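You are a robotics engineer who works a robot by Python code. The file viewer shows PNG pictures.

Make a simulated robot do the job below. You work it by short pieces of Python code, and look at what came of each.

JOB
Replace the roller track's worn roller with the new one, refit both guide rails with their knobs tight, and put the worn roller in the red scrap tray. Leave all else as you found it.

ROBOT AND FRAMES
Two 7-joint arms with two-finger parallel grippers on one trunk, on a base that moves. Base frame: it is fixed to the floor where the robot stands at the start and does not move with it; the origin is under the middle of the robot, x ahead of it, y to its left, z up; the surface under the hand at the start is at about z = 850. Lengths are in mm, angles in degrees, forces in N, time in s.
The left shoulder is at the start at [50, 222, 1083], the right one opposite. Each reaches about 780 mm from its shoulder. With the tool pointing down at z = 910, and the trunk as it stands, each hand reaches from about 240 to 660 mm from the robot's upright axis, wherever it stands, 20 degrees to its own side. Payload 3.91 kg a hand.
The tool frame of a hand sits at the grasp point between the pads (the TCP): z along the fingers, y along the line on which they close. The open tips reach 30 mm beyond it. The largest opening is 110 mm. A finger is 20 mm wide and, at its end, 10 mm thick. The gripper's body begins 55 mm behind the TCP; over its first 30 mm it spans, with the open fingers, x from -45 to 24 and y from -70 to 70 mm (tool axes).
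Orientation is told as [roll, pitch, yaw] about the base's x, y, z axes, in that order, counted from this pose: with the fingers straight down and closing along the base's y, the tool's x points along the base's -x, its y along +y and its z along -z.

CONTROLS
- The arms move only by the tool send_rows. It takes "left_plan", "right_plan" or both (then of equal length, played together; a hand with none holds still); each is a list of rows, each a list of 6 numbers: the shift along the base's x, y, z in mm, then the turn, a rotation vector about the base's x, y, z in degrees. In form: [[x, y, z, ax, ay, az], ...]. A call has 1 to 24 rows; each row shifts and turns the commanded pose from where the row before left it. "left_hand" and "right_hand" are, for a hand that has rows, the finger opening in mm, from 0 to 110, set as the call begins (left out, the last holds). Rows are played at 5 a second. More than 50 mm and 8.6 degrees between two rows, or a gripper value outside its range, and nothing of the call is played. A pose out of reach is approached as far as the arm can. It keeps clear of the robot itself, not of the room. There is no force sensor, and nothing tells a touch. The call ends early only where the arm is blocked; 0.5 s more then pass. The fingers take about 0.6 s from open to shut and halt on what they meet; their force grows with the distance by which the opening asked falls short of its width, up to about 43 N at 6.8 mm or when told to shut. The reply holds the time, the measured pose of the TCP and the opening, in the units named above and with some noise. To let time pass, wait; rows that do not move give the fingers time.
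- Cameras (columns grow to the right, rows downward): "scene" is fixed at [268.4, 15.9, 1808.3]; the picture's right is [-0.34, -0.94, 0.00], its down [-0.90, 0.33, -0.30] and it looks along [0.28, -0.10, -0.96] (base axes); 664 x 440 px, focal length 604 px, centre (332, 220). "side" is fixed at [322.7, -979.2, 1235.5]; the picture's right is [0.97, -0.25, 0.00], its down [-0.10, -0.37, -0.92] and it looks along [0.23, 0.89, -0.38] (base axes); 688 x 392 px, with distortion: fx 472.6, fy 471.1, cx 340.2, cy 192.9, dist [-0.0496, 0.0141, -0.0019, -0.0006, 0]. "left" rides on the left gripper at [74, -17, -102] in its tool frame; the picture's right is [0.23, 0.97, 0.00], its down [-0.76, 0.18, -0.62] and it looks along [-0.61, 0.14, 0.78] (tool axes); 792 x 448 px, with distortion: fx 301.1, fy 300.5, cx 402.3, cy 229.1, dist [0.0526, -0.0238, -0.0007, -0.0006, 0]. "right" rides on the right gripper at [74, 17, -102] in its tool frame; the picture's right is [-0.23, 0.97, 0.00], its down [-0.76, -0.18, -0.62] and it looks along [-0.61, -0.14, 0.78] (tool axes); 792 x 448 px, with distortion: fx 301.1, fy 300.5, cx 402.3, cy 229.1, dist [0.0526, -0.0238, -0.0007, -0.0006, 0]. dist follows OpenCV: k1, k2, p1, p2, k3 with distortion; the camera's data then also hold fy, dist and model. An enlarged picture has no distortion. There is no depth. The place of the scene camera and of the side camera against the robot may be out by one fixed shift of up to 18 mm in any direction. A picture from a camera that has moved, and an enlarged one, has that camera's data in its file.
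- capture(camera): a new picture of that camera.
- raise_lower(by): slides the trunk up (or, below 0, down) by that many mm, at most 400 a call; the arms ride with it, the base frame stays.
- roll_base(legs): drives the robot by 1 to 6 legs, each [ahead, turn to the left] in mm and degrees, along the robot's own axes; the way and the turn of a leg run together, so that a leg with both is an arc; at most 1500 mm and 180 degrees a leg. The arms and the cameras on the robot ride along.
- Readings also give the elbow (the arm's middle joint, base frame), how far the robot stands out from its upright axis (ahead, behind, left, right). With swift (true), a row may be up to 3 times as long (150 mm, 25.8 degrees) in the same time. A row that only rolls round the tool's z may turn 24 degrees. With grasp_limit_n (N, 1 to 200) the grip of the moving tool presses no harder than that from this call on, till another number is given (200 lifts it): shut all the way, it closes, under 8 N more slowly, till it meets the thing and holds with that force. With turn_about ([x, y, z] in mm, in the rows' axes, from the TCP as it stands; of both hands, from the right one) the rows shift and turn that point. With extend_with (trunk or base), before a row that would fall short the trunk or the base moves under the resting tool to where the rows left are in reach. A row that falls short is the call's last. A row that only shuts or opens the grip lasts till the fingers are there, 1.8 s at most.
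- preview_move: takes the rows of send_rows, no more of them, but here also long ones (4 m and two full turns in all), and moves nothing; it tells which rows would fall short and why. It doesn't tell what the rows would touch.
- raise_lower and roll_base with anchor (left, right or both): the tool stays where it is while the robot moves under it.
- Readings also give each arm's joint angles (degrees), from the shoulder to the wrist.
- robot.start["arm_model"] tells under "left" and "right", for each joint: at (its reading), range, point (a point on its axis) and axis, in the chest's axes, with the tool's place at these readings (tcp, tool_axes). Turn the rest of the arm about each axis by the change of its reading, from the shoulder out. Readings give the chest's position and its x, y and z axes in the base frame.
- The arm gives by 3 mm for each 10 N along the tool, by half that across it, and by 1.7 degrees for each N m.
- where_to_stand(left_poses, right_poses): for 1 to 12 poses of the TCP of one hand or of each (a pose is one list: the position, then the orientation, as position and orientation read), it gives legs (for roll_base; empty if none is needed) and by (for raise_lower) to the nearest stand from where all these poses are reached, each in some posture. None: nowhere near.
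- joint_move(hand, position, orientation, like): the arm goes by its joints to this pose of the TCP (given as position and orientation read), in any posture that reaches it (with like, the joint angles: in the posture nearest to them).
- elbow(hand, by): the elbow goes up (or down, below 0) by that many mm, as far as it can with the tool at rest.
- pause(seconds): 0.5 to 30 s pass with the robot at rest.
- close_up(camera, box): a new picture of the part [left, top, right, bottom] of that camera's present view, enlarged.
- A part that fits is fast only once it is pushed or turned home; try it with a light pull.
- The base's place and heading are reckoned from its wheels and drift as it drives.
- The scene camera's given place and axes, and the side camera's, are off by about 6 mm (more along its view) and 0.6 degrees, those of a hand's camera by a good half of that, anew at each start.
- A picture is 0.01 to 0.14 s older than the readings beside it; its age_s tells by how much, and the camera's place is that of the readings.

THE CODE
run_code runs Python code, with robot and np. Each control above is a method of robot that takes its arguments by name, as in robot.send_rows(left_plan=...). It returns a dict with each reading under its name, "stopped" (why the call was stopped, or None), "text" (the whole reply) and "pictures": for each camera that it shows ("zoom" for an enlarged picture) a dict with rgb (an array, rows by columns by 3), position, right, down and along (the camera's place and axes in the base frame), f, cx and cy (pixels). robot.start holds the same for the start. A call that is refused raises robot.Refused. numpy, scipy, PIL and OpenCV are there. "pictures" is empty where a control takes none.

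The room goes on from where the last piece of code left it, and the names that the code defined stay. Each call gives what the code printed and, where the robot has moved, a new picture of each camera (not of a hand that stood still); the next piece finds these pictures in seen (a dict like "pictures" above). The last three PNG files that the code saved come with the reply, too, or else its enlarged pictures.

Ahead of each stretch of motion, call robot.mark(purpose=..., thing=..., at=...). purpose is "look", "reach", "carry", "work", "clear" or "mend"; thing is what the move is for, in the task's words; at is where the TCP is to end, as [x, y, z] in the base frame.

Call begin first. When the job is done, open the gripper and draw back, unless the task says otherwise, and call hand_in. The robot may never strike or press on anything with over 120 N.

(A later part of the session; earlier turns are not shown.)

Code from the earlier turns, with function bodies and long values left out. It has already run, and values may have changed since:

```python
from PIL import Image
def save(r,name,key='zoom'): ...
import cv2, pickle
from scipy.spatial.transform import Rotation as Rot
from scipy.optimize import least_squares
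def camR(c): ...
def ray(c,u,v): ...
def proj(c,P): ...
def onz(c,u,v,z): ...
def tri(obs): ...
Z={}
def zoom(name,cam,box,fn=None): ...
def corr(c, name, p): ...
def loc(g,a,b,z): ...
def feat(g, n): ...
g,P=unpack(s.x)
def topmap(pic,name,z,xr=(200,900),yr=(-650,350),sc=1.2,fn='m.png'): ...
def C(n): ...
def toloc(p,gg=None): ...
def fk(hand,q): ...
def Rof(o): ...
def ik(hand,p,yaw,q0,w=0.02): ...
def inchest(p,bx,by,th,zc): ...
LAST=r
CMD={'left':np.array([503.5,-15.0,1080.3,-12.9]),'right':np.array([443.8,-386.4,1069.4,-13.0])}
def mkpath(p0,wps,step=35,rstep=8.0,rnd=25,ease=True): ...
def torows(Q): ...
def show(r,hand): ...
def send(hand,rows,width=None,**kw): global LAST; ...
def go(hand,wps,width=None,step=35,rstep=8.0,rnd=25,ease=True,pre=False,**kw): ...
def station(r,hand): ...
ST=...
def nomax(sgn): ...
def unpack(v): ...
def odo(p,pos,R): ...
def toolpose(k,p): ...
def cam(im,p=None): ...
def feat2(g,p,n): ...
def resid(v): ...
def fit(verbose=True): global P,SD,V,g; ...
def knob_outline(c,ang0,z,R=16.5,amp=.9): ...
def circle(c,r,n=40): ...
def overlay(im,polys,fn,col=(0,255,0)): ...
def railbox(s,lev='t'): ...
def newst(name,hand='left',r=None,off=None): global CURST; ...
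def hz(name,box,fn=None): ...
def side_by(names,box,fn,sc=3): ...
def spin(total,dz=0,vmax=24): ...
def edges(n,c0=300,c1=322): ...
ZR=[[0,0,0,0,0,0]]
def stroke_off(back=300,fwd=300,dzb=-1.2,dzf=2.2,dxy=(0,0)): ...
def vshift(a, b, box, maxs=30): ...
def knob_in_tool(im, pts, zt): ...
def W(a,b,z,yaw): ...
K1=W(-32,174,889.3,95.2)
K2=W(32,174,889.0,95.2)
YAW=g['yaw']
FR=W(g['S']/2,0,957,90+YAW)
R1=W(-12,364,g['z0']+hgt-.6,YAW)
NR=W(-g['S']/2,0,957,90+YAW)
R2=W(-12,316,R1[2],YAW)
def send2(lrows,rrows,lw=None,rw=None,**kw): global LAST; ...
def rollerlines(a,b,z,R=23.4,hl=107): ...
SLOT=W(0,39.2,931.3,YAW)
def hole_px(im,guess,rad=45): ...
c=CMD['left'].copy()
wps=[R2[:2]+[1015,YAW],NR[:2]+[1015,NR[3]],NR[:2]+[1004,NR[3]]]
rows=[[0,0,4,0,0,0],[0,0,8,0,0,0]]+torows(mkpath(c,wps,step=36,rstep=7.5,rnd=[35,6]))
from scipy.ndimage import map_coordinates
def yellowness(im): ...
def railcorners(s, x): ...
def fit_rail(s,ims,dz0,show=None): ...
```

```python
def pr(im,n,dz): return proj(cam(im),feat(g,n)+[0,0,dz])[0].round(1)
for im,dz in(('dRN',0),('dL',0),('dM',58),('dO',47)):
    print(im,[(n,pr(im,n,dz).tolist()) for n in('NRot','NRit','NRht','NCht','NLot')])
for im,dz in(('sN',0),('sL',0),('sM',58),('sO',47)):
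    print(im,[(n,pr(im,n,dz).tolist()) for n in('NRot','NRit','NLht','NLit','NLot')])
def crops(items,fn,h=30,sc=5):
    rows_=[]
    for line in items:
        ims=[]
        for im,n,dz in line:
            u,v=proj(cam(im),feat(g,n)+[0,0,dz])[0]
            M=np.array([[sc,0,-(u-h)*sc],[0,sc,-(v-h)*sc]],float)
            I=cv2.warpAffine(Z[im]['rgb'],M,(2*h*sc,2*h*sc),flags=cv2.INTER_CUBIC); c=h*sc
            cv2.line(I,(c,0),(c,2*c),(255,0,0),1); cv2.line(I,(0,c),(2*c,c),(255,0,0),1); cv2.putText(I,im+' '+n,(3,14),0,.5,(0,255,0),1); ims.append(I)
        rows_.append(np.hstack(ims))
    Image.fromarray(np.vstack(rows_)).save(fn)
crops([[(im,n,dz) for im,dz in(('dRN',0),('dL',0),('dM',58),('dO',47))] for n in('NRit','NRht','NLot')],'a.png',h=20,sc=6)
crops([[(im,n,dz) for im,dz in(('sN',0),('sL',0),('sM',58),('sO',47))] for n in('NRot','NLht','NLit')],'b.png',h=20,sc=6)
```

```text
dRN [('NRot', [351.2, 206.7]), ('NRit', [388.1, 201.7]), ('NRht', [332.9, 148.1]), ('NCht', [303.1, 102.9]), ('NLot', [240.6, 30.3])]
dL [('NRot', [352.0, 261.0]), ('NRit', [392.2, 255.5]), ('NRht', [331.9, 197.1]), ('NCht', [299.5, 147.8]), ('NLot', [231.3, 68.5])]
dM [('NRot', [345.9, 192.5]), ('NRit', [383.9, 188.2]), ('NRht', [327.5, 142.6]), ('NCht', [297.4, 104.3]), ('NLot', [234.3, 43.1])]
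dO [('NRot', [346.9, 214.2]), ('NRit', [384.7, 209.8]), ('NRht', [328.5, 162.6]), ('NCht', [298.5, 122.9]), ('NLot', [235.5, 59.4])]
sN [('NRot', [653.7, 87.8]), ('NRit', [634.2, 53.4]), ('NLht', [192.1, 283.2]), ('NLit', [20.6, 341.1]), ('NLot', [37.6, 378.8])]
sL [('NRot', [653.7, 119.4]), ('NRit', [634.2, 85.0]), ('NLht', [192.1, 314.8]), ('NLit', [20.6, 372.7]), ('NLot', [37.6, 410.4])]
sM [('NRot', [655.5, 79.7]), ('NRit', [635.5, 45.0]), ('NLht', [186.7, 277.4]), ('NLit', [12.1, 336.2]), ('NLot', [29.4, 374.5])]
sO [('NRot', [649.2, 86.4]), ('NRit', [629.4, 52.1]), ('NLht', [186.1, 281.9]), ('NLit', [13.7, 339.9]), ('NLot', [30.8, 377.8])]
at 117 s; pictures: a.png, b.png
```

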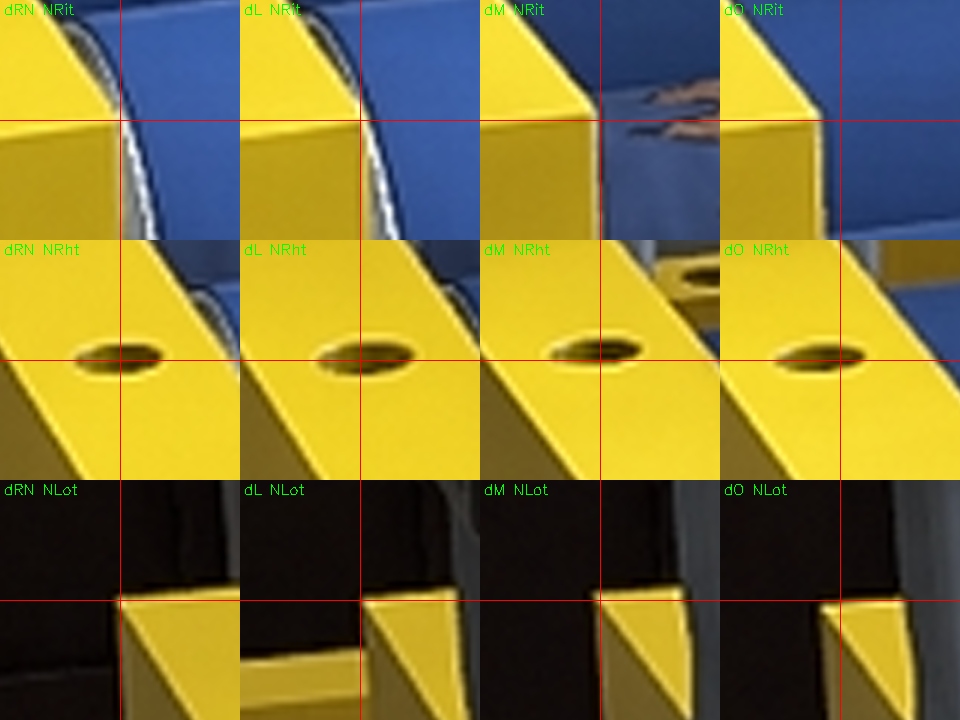

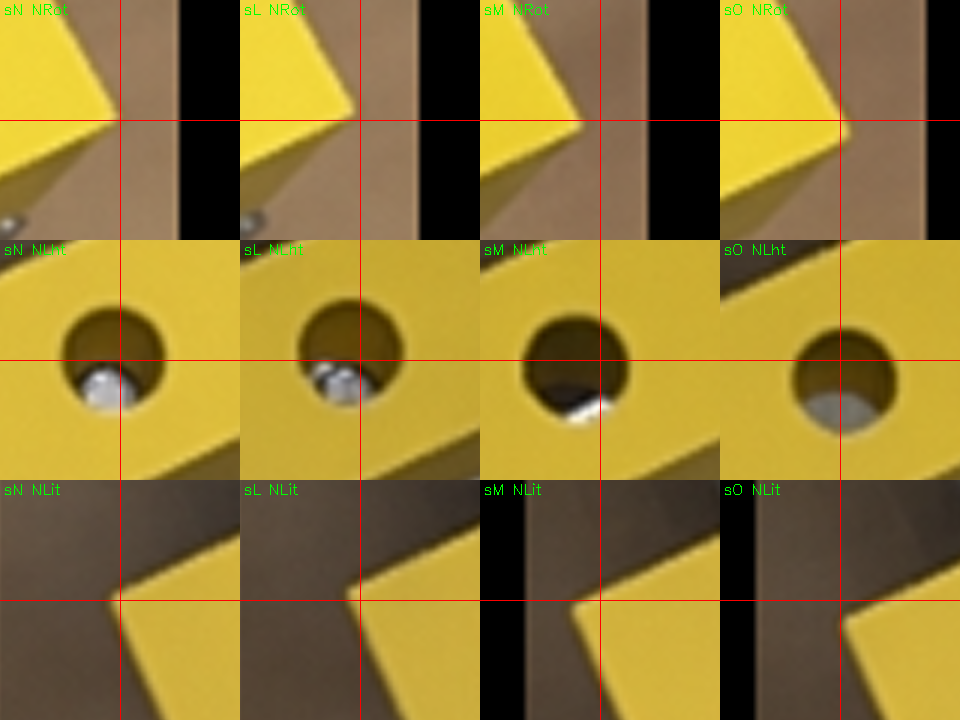

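```python
def dl(da,db,dz,dyaw=0):
    t=np.radians(g['yaw']); return [float(da*np.cos(t)-db*np.sin(t)),float(da*np.sin(t)+db*np.cos(t)),float(dz),0,0,float(dyaw)]
r=send('left',[dl(1.0,0,-1.5),dl(.65,0,-2),dl(0,0,-2.5),dl(0,0,-4),dl(0,0,-4)])
zoom('dO','side',[235,105,335,225],'x.png'); zoom('sO','scene',[280,195,500,341],'x.png')
print(fit_rail(-1,['sO','dO'],33))
crops([[(im,n,dz) for im,n,dz in(('dRN','NRit',0),('dO','NRit',33),('dRN','NLot',0),('dO','NLot',33))],[(im,n,dz) for im,n,dz in(('sN','NRot',0),('sO','NRot',33),('sN','NLht',0),('sO','NLht',33))]],'a.png',h=20,sc=6)
```

```text
left t 118.7 cmd [ 397.29 -135.93  990.     95.3 ] err [-1.39  1.03  2.4   0.1 ] rp [-0.1, 0.4] w 18.7 q [121.4, 5.4, -100.1, 103.2, -60.6, 77.1, 20.0] chest z 1082.2 stopped None
(array([ 0.58,  2.39, 33.34,  1.59,  0.04, -0.06]), 117, np.float64(0.4251814043445717))
at 119 s; pictures: scene, left, side, x.png, a.png
```

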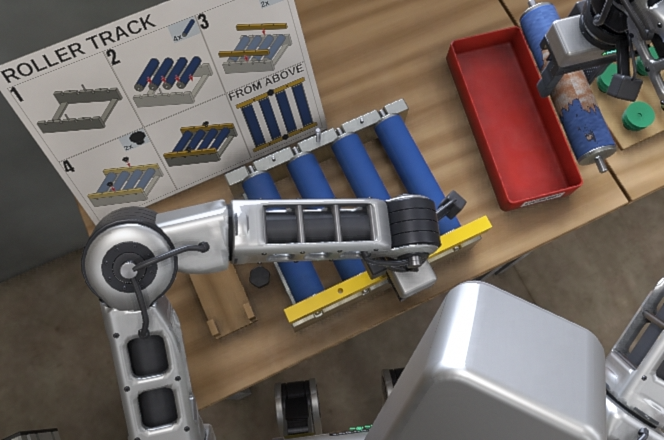

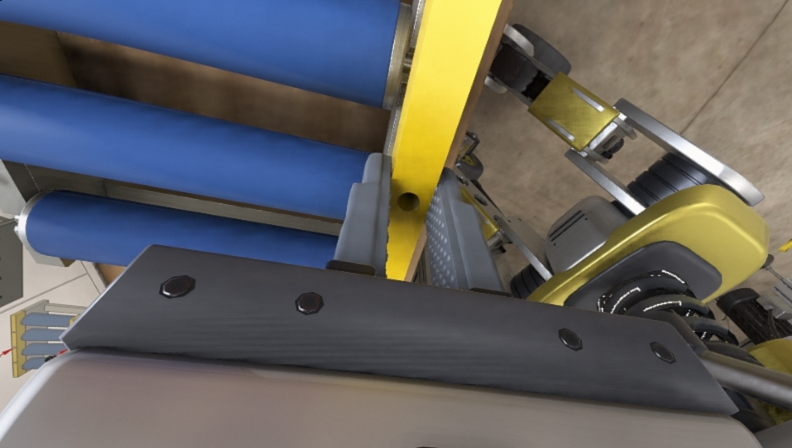

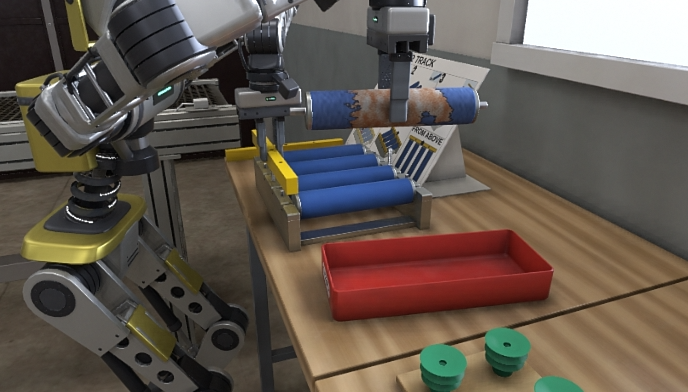

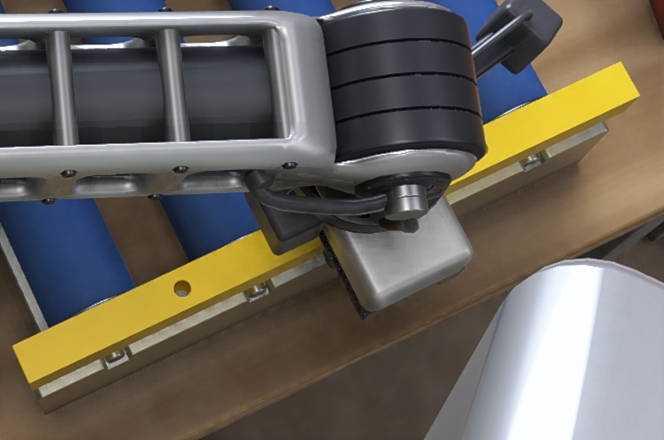

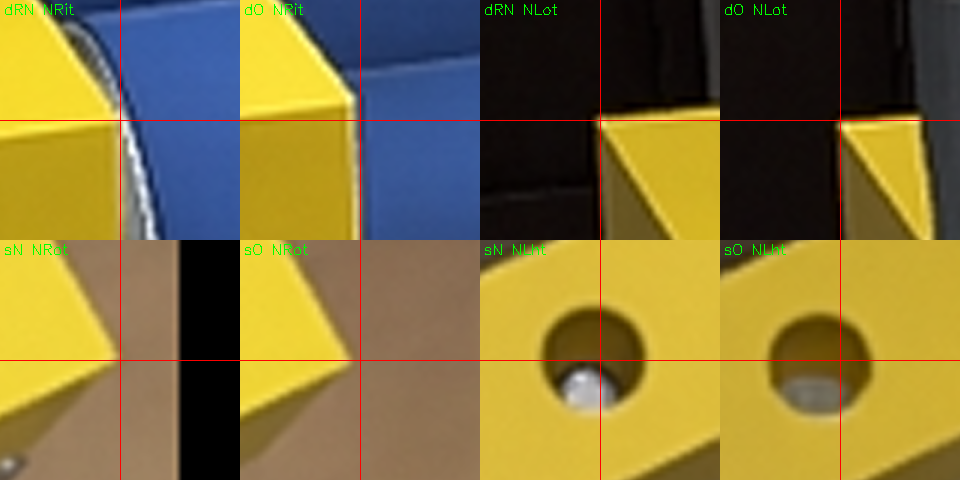

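```python
r=send('left',[dl(.1,-.6,-4),dl(0,0,-7),dl(0,0,-7),dl(0,0,-5),dl(0,0,-4),dl(0,0,-4),dl(0,0,-3.5)])
zoom('dO','side',[235,105,335,225],'b.png'); zoom('sO','scene',[280,195,500,341],'x.png')
print(fit_rail(-1,['sO','dO'],0))
crops([[(im,n,dz) for im,n,dz in(('dRN','NRit',0),('dO','NRit',0),('dRN','NLot',0),('dO','NLot',0))],[(im,n,dz) for im,n,dz in(('sN','NRot',0),('sO','NRot',0),('sN','NLht',0),('sO','NLht',0))]],'a.png',h=20,sc=6)
newst('L30'); hz('l37',[270,60,530,290],'c.png')
```

```text
left t 120.5 cmd [ 397.45 -136.52  955.5    95.3 ] err [-0.85  0.62  4.6   0.  ] rp [0.0, 0.0] w 18.7 q [118.5, 4.2, -103.1, 104.5, -64.1, 73.7, 21.5] chest z 1082.3 stopped None
(array([ 0.7 ,  1.8 , -0.25,  1.93,  0.15, -0.19]), 116, np.float64(0.44515398013747637))
at 121 s; pictures: scene, left, side, x.png, a.png, c.png
```

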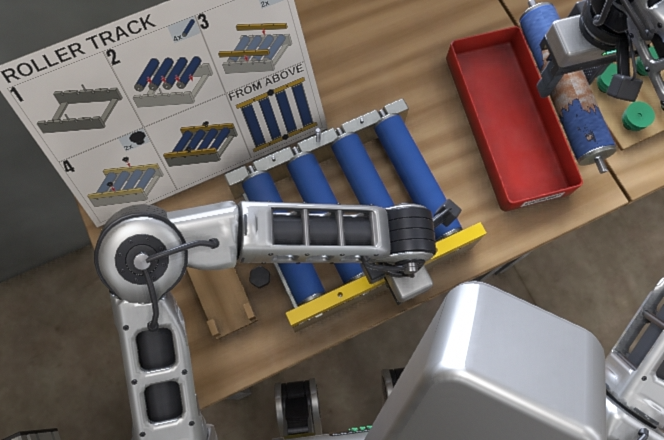

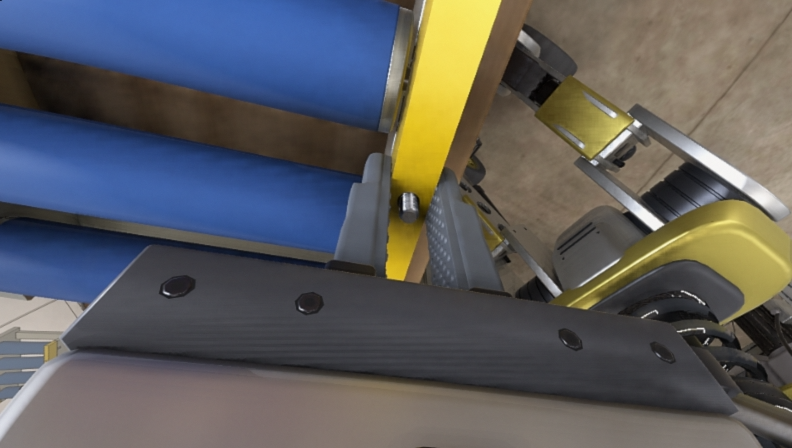

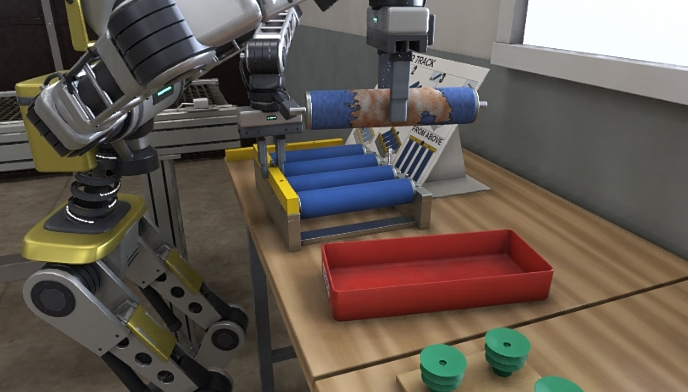

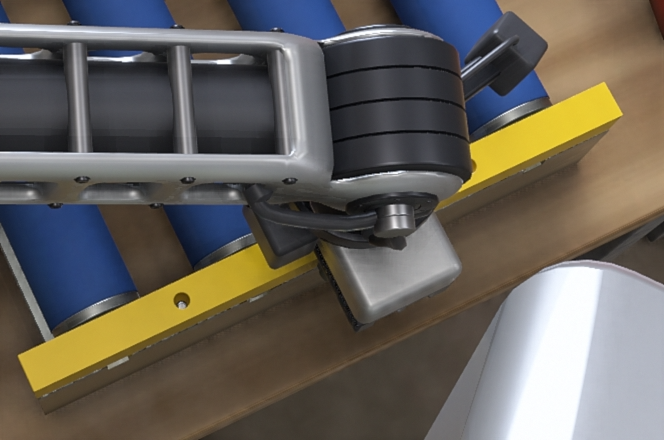

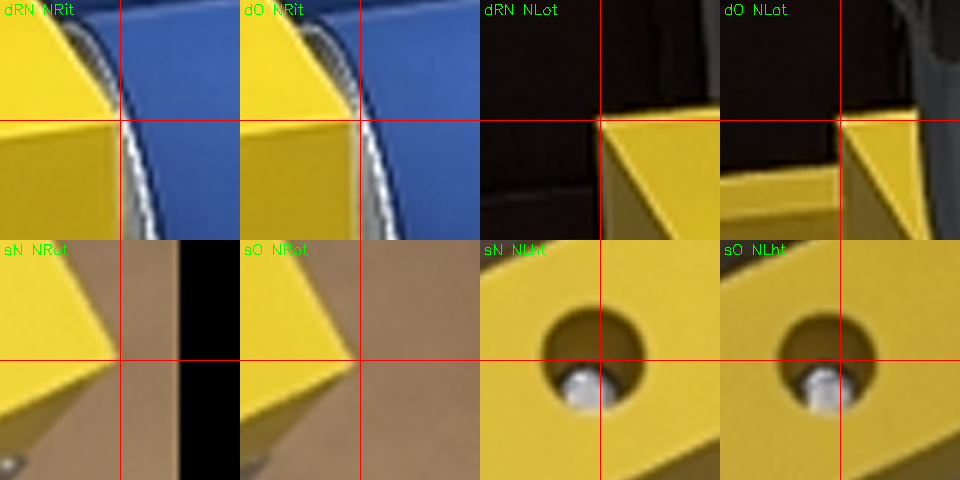

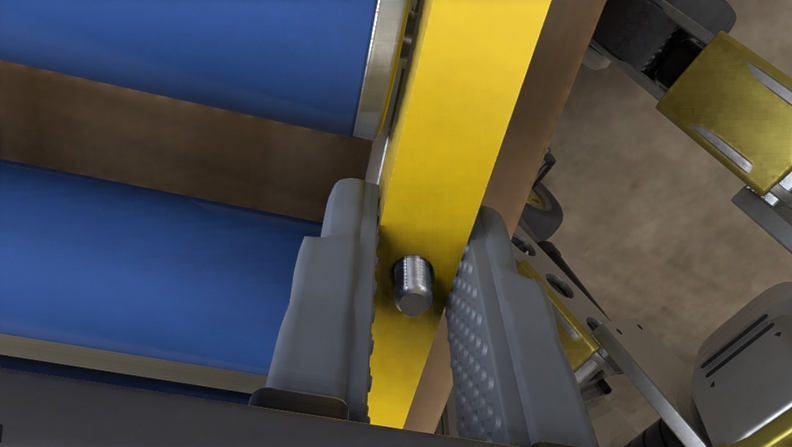

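```python
robot.mark(purpose='reach',thing='far guide rail',at=R1[:3])
c=list(CMD['left'])
wps=[c[:2]+[1008,c[3]],W(-40,270,1000,22),R1[:2]+[960,YAW],R1[:2]+[897,YAW]]
rows=ZR+torows(mkpath(CMD['left'],wps,step=38,rstep=8,rnd=[20,50,35]))+[[0,0,-6.5,0,0,0],[0,0,-3.2,0,0,0]]
print(len(rows))
r=send('left',rows,width=32)
newst('L31'); hz('l38',[270,60,530,290],'a.png')
```

```text
19
left t 125.0 cmd [471.63 237.   887.3    5.3 ] err [-1.93  0.8   2.5  -0.1 ] rp [0.1, 0.0] w 31.5 q [99.3, 86.2, -100.6, 132.0, -90.5, 88.6, -116.0] chest z 1083.6 stopped None
at 125 s; pictures: scene, left, side, a.png
```

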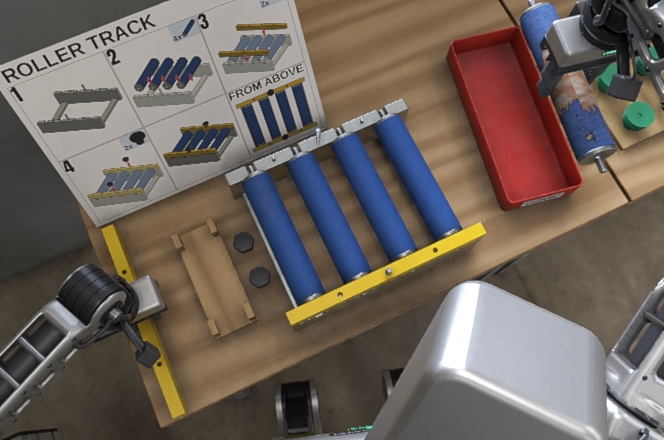

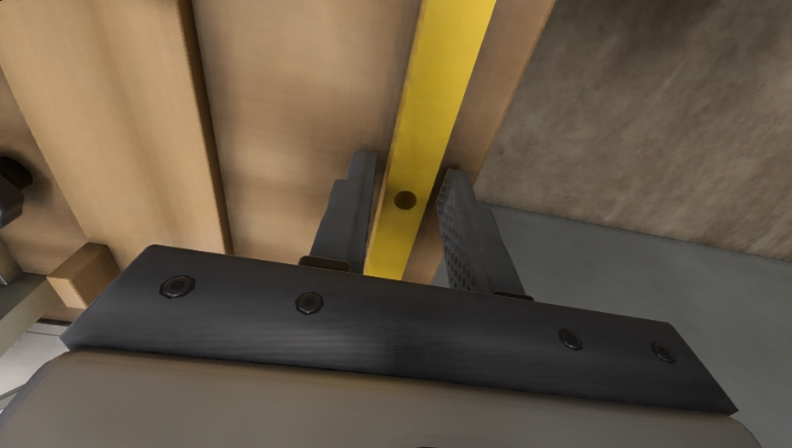

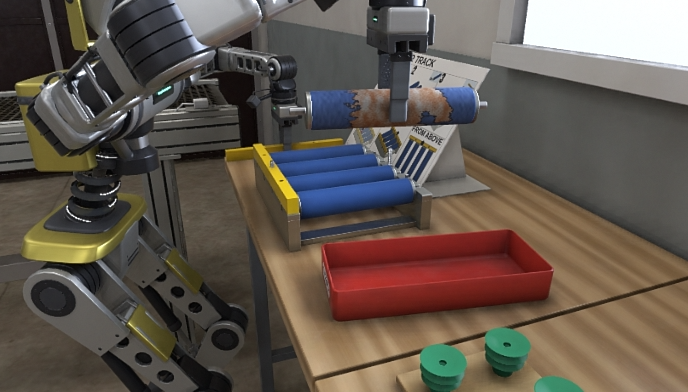

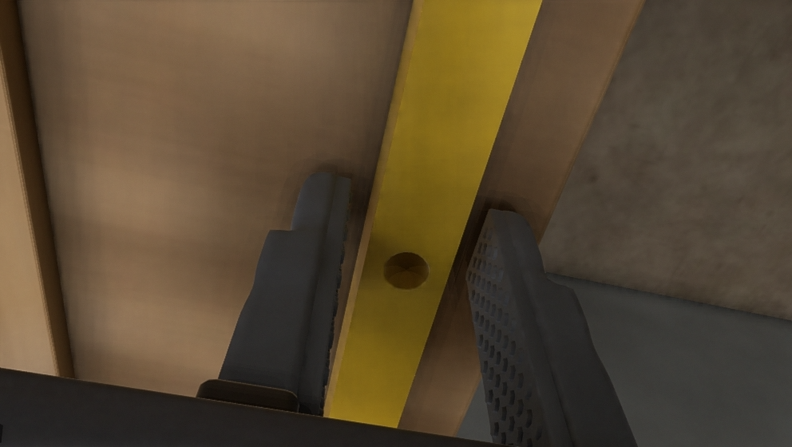

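```python
r=send('left',[dl(0,-.7,0)]+ZR*2,width=0)
c=CMD['left'].copy(); c[2]+=12
wps=[list(c[:2])+[1015,YAW],FR[:2]+[1015,FR[3]],FR[:2]+[1004,FR[3]]]
rows=[[0,0,4,0,0,0],[0,0,8,0,0,0]]+torows(mkpath(c,wps,step=36,rstep=7.5,rnd=[35,6]))
robot.mark(purpose='carry',thing='far guide rail',at=FR[:3])
r=send('left',rows)
newst('L32'); hz('l39',[270,60,530,290],'c.png')
zoom('dP','side',[350,105,450,205],'x.png'); zoom('sP','scene',[215,50,425,189],'x.png')
print('seated',fit_rail(1,['sF','dRF'],0)); print('gripped',fit_rail(1,['sJ','dJ'],0)); print('lifted',fit_rail(1,['sK','dK'],58)); print('now',fit_rail(1,['sP','dP'],47))
def cmpF(dz,fn='a.png'):
    crops([[(im,n,z) for im,n,z in(('dRF','FRot',0),('dP','FRot',dz),('dRF','FRht',0),('dP','FRht',dz))],[(im,n,z) for im,n,z in(('sF','FRot',0),('sP','FRot',dz),('sF','FRht',0),('sP','FRht',dz))],[(im,n,z) for im,n,z in(('dRF','FCht',0),('dP','FCht',dz),('sF','FLit',0),('sP','FLit',dz))]],fn,h=20,sc=6)
cmpF(47); Image.fromarray(Z['dP']['rgb']).save('b.png')
```

```text
left t 125.9 cmd [471.7 236.3 887.3   5.3] err [-1.9  1.4  2.5 -0.1] rp [0.1, 0.0] w 18.5 q [99.2, 86.2, -100.6, 131.9, -90.6, 88.6, -116.0] chest z 1083.6 stopped None
left t 130.2 cmd [ 638.02 -113.3  1004.     95.3 ] err [-1.72  1.5   2.6   0.1 ] rp [0.0, 0.3] w 18.5 q [107.5, 3.2, -100.2, 51.1, -70.7, 93.7, -24.7] chest z 1083.8 stopped None
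seated (array([ 0.58, -0.12,  0.39, -0.24,  0.05, -0.04]), 143, np.float64(0.1705395033248121))
gripped (array([ 0.81, -0.21,  0.22, -0.06,  0.04, -0.02]), 113, np.float64(0.26458190521689884))
lifted (array([-0.38, -0.33, 57.5 ,  0.78,  0.06, -0.02]), 138, np.float64(0.48218940385886855))
now (array([-0.85,  1.13, 46.43,  0.82, -0.61, -0.21]), 126, np.float64(0.4513731716728691))
at 130 s; pictures: scene, left, side, x.png, a.png, b.png
```

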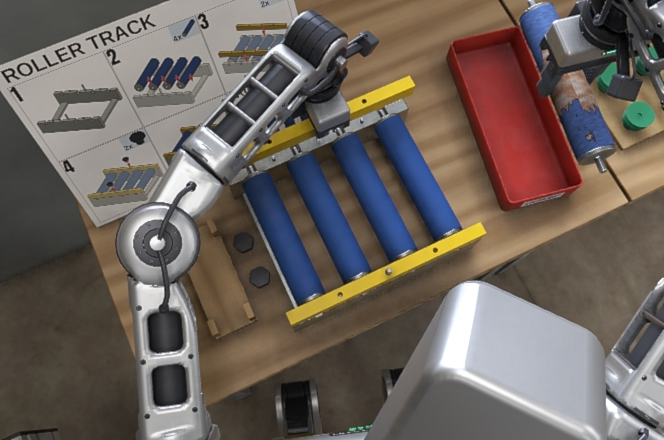

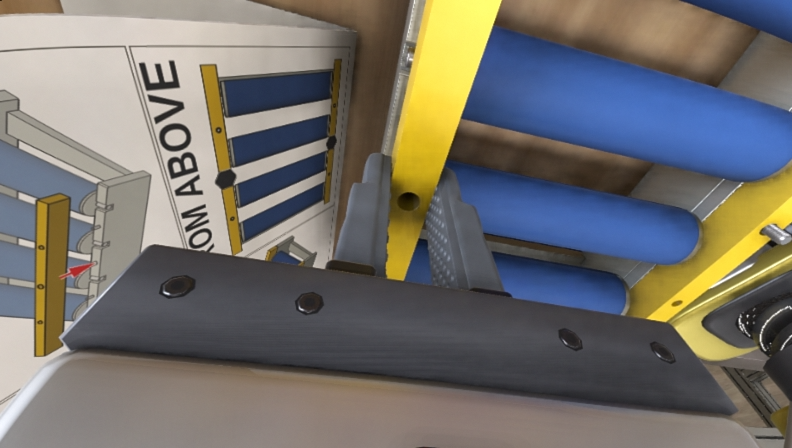

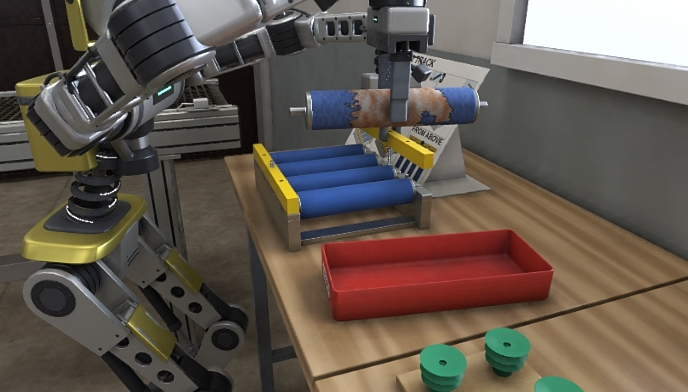

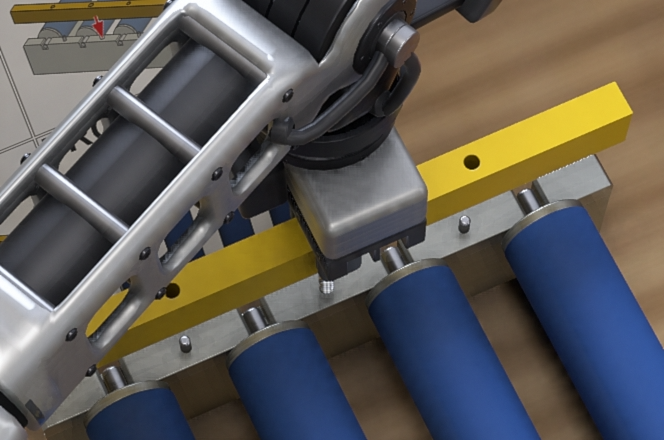

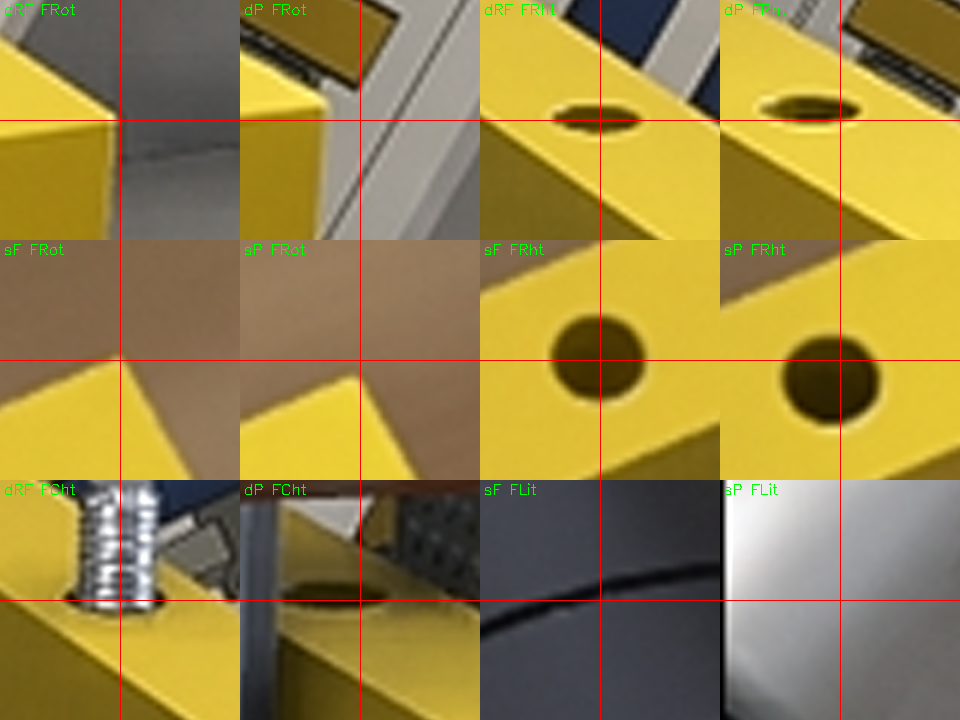

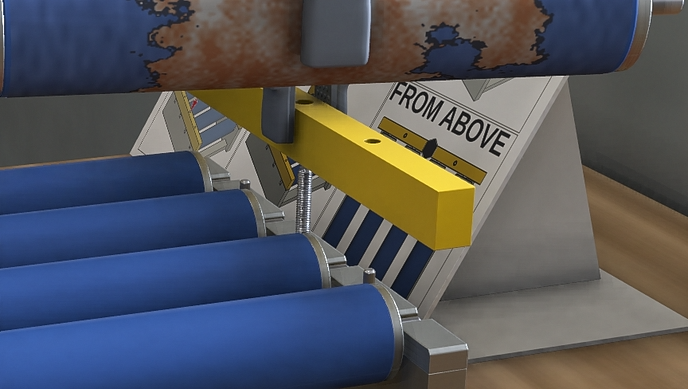

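```python
r=send('left',[dl(1.0,-.8,-1.5,.1),dl(.6,-.5,-2,.05),dl(0,0,-2.5),dl(0,0,-4),dl(0,0,-4)])
zoom('dP','side',[350,105,450,205],'x.png'); zoom('sP','scene',[215,50,425,189],'x.png')
print('now',fit_rail(1,['sP','dP'],33)); cmpF(33)
```

```text
left t 131.5 cmd [ 639.73 -114.45  990.     95.45] err [ 0.47  1.55  1.5  -0.15] rp [-0.1, 0.0] w 18.5 q [106.2, 3.1, -100.8, 51.1, -71.4, 92.6, -24.8] chest z 1083.8 stopped None
now (array([ 0.82,  0.39, 32.8 ,  0.95, -0.22, -0.17]), 127, np.float64(0.4711381164160517))
at 132 s; pictures: scene, left, side, x.png, a.png
```

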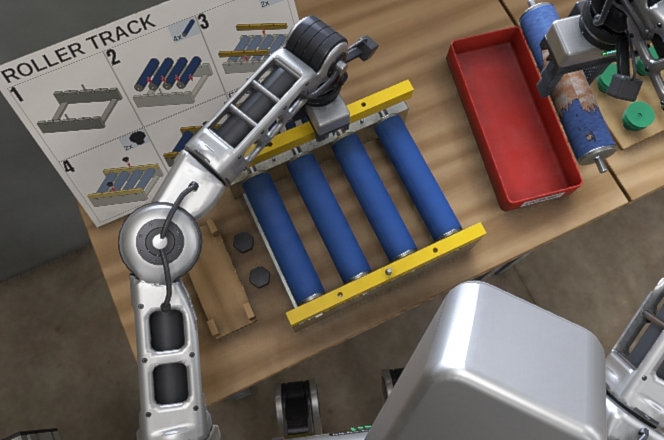

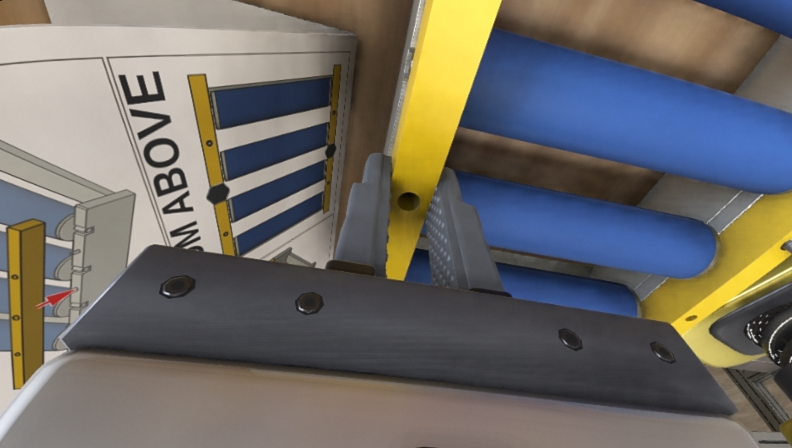

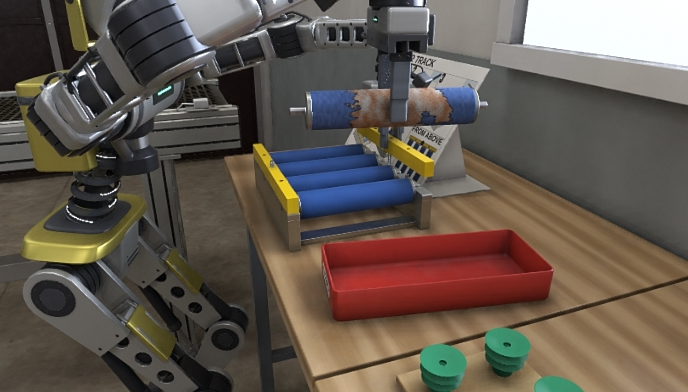

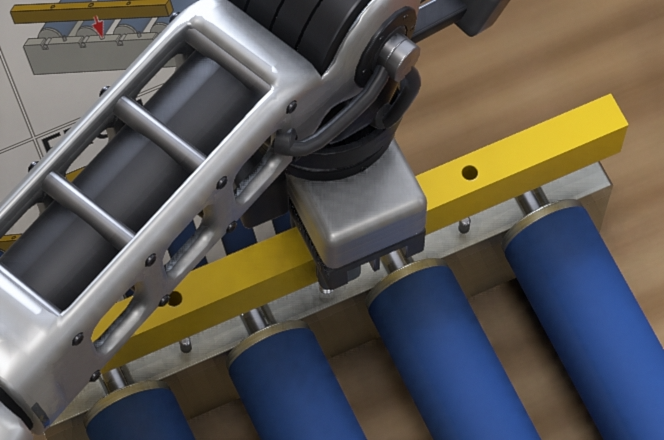

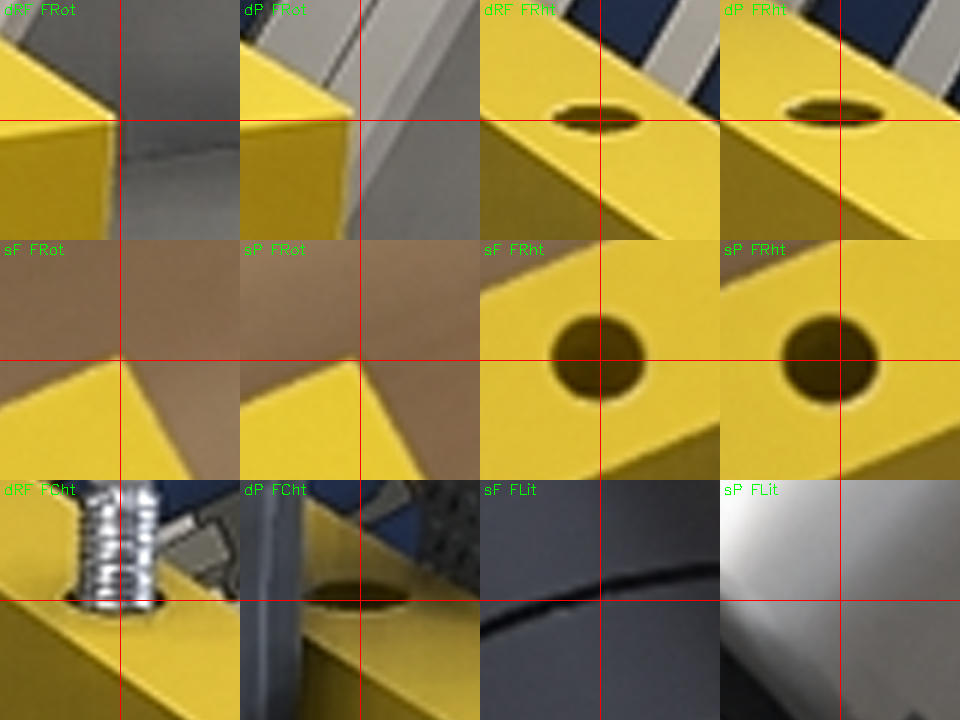

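```python
r=send('left',[dl(-.1,-.4,-4),dl(0,0,-7),dl(0,0,-7),dl(0,0,-5),dl(0,0,-4),dl(0,0,-4),dl(0,0,-3.3)])
zoom('dP','side',[350,105,450,205],'b.png'); zoom('sP','scene',[215,50,425,189],'x.png')
print('now',fit_rail(1,['sP','dP'],0)); cmpF(0)
newst('L33'); hz('l40',[270,60,530,290],'c.png')
zoom('sK2','scene',[220,220,290,300],'x.png')
```

```text
left t 133.2 cmd [ 639.67 -114.85  955.7    95.45] err [-1.77  0.95  4.2  -0.15] rp [-0.1, -0.1] w 18.5 q [103.2, 4.0, -101.9, 53.8, -73.0, 89.1, -23.5] chest z 1083.9 stopped None
now (array([-0.28,  0.57,  0.42,  0.35,  0.04, -0.13]), 105, np.float64(0.3516850730068292))
at 133 s; pictures: scene, left, side, a.png, c.png, x.png
```

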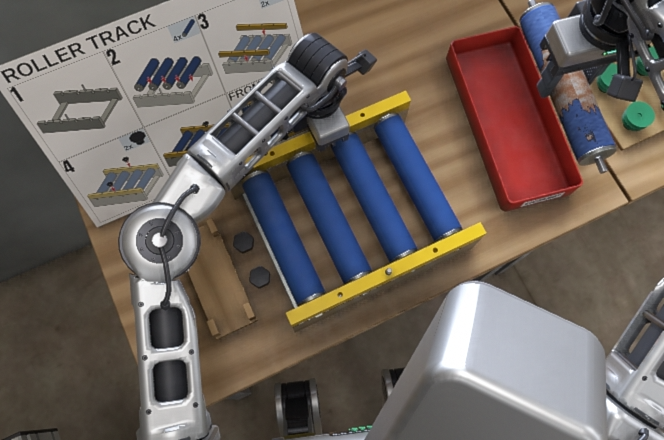

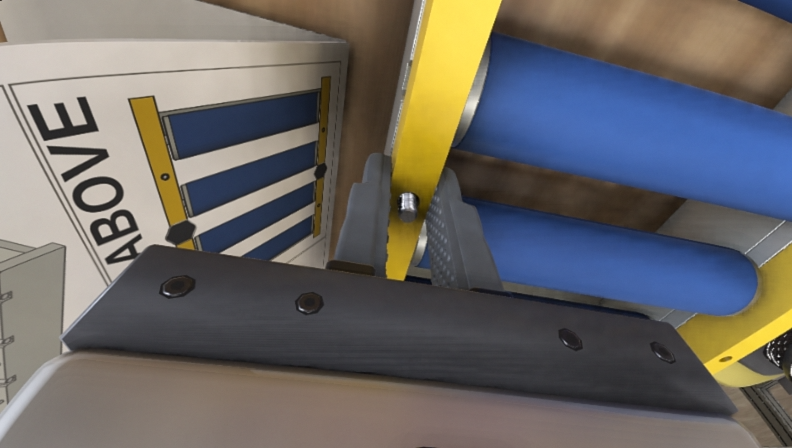

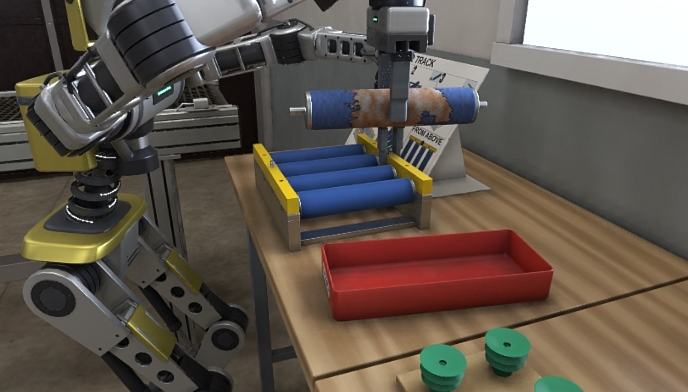

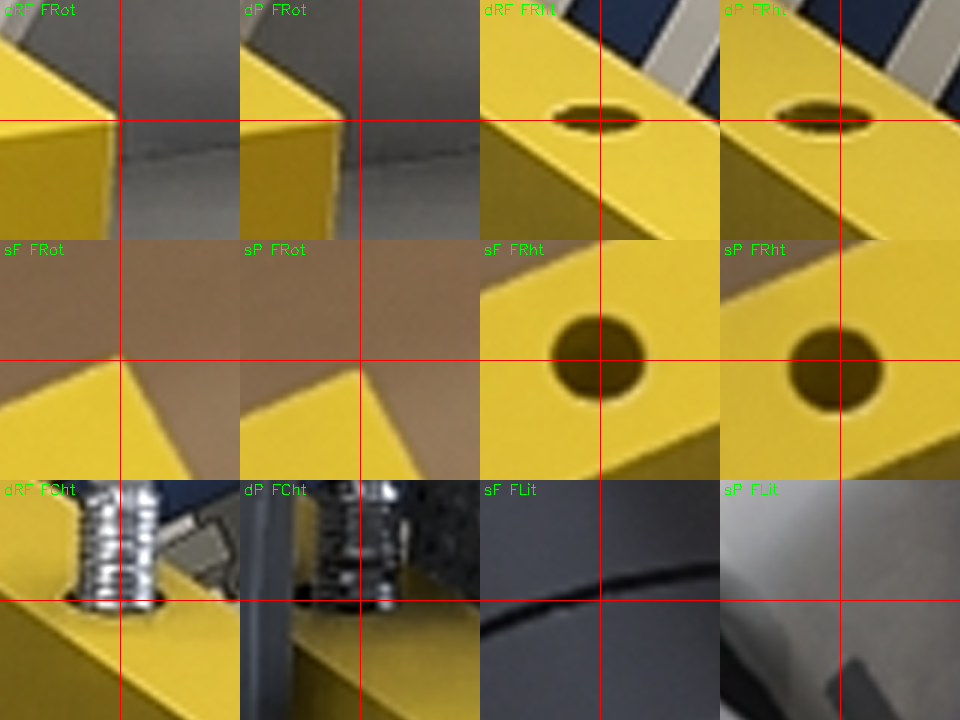

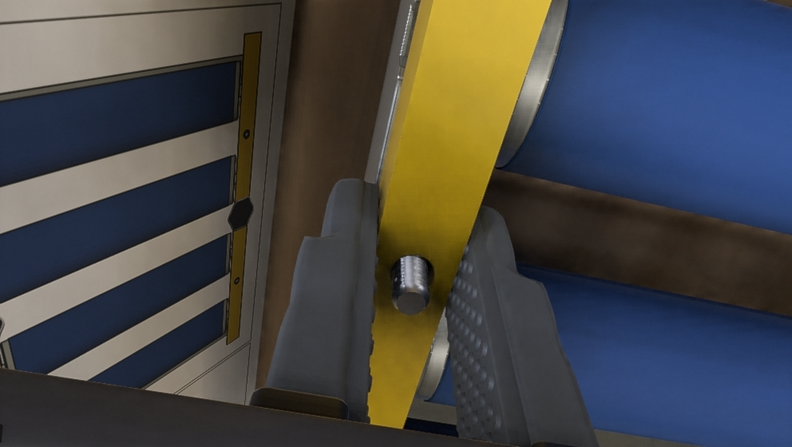

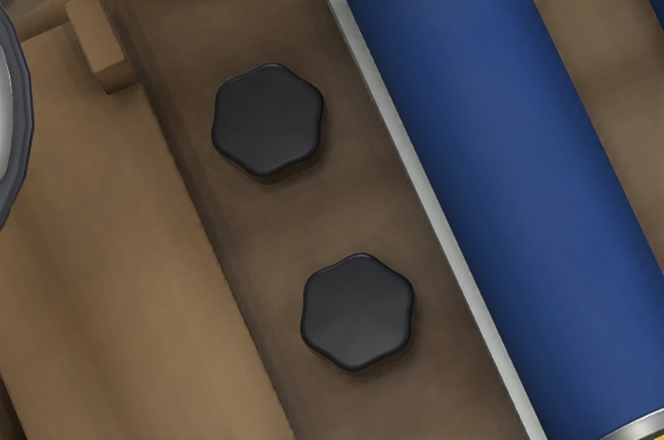

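```python
KP={}
for nm,pts in(('k2',[(273,64),(324,103),(312,158),(259,176),(212,137),(222,84)]),('k1',[(362,254),(413,286),(405,347),(352,370),(302,337),(309,276)])):
    q=np.array([onz(cam('sK2'),u,v,g['z0']+24.5) for u,v in pts]); c0=q.mean(0); d=q-c0
    ang=np.degrees(np.angle(np.exp(6j*np.arctan2(d[:,1],d[:,0])).mean()))/6; KP[nm]=(c0,ang); print(nm,c0,toloc(c0),np.hypot(d[:,0],d[:,1]),ang%60)
print(K1,K2)
c0,ang=KP['k2']; y2=90+((ang%60)-30)
G2=[c0[0]+.3,c0[1]-.7,889.2,y2]; print(G2)
c=list(CMD['left'])
wps=[c[:2]+[1008,c[3]],G2[:2]+[1008,y2],G2[:2]+[945,y2]]
rows=ZR+torows(mkpath(CMD['left'],wps,step=36,rstep=8,rnd=[20,40]))
robot.mark(purpose='reach',thing='far guide rail knob',at=G2[:3])
r=send('left',rows,width=45)
newst('L34'); hz('l41',[270,60,530,207],'a.png')
overlay('l41',[knob_outline(c0,ang,c0[2])],'a.png')
zoom('sF2','scene',[215,60,425,199],'b.png'); zoom('dRF2','side',[350,125,450,235],'c.png'); print(fit_rail(1,['sF2','dRF2'],0))
```

```text
k2 [532.92  52.96 874.93] [ 32.04 175.09 874.93] [17.01 17.18 17.61 16.78 16.53 17.39] 31.22027709771014
k1 [470.2   45.93 874.93] [-31.06 173.88 874.93] [16.82 17.41 17.34 16.94 17.16 17.52] 35.39226514895617
[np.float64(468.9051356833914), np.float64(46.10245101135409), np.float64(889.3), 95.2] [np.float64(532.9834682959848), np.float64(51.87058233042265), np.float64(889.0), 95.2]
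[np.float64(533.2249893379662), np.float64(52.26419075448213), 889.2, np.float64(91.22027709771014)]
left t 136.1 cmd [533.22  52.26 945.    91.22] err [-2.12 -0.06  4.3  -0.02] rp [0.1, -0.1] w 44.8 q [110.6, 43.1, -104.6, 110.6, -76.0, 84.7, -10.9] chest z 1083.9 stopped None
(array([-0.28,  0.6 ,  0.5 ,  0.67,  0.05, -0.12]), 134, np.float64(0.23213598018819853))
at 136 s; pictures: scene, left, side, a.png, b.png, c.png
```

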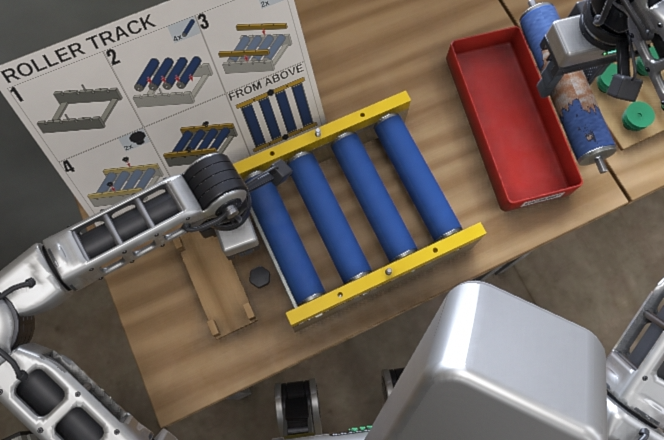

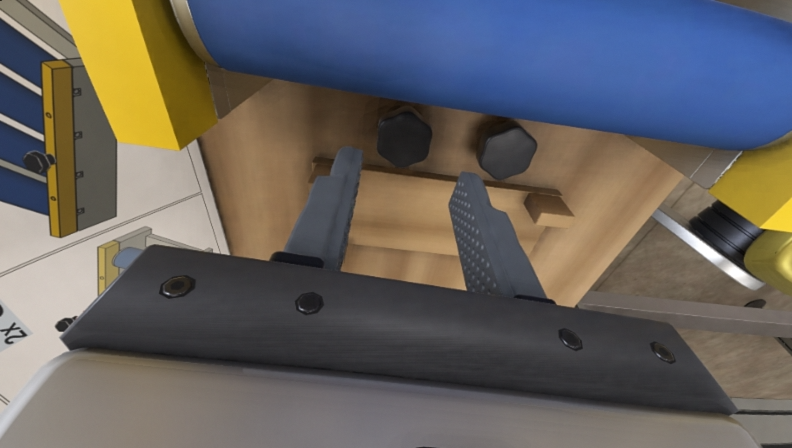

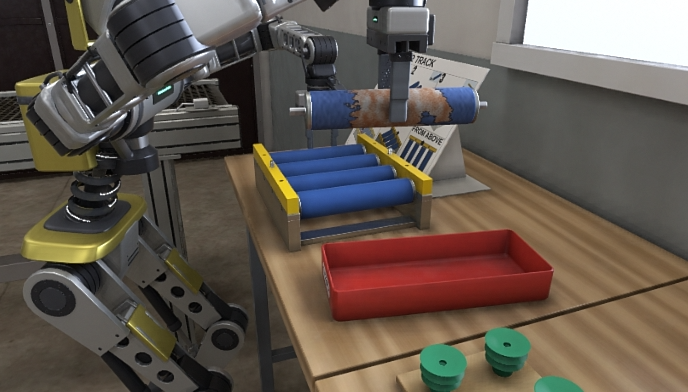

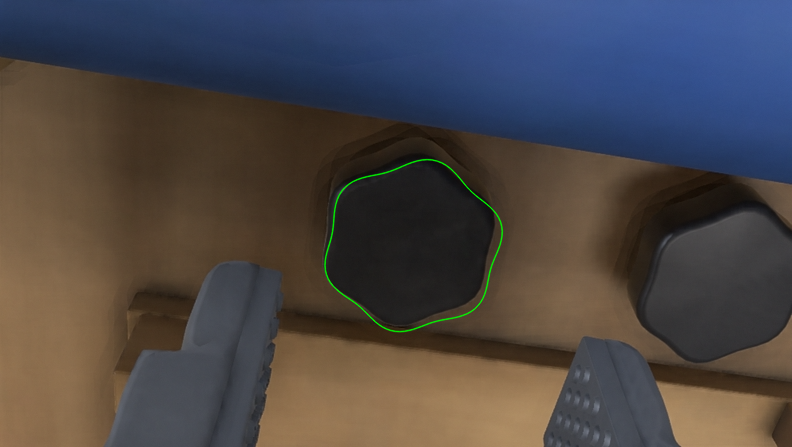

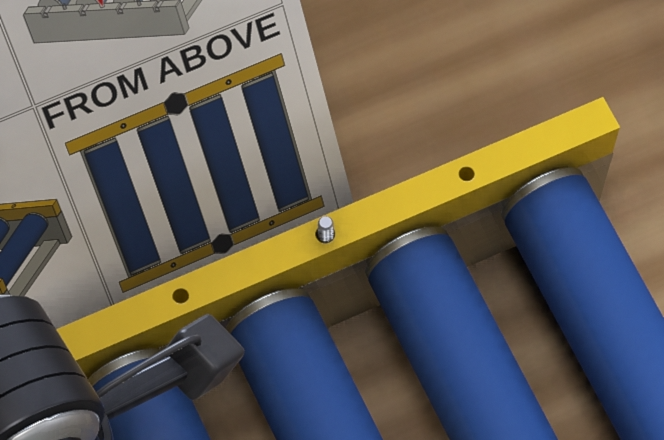

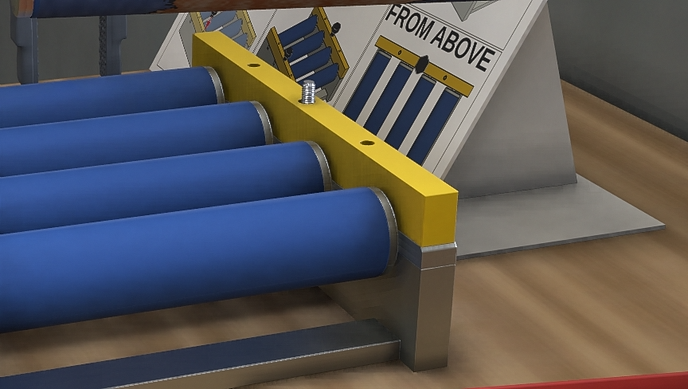

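```python
zoom('dQ','side',[290,118,350,152],'x.png')
tp,Rt=toolpose('L34',P); print(tp)
ST['tmp']=dict(hand='left',p=CMD['left'][:3].copy(),o=np.array([0,0,CMD['left'][3]]),w=44.8); P['tmp']=np.zeros(6)
overlay('dQ',[np.array([feat2(g,P,'T:tmp:+'+s),feat2(g,P,'T:tmp:-'+s)]) for s in'+-'],'a.png'); del ST['tmp']
I=Z['l41']['rgb'][110:350,290:540].astype(float)/255
Image.fromarray(cv2.resize((np.clip(I*2,0,1)**.7*255).astype(np.uint8),None,fx=3,fy=3,interpolation=cv2.INTER_CUBIC)).save('b.png')
print(LAST['text'])
```

```text
[532.31  52.58 947.5 ]
clock: 136.1
left_position: [531.1, 52.2, 949.3]
left_orientation: [0.1, -0.1, 91.2]
left_width: 44.8
left_joint angles: [110.6, 43.1, -104.6, 110.6, -76.0, 84.7, -10.9]
left_elbow: [455.2, 329.4, 1163.1]
right_position: [525.0, -418.0, 1132.1]
right_orientation: [0.0, 0.1, -5.0]
right_width: 47.2
right_joint angles: [121.3, 39.5, -97.3, 63.0, -73.8, 112.3, -162.8]
right_elbow: [263.8, -453.7, 1207.8]
left joints allow a turn about the tool's z of: [160.0, -200.0]
trunk travel left (down, up): [-325.0, 157.0]
robot x, y, heading: [100.4, -12.0, -12.7]
stands out: [553.0, 293.0, 476.0, 458.0]
chest position: [100.0, -12.2, 1083.9]
chest axes: [[0.9746, -0.2238, -0.0004], [0.2238, 0.9746, 0.0003], [0.0003, -0.0004, 1.0]]
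at 136 s; pictures: x.png, a.png, b.png
```

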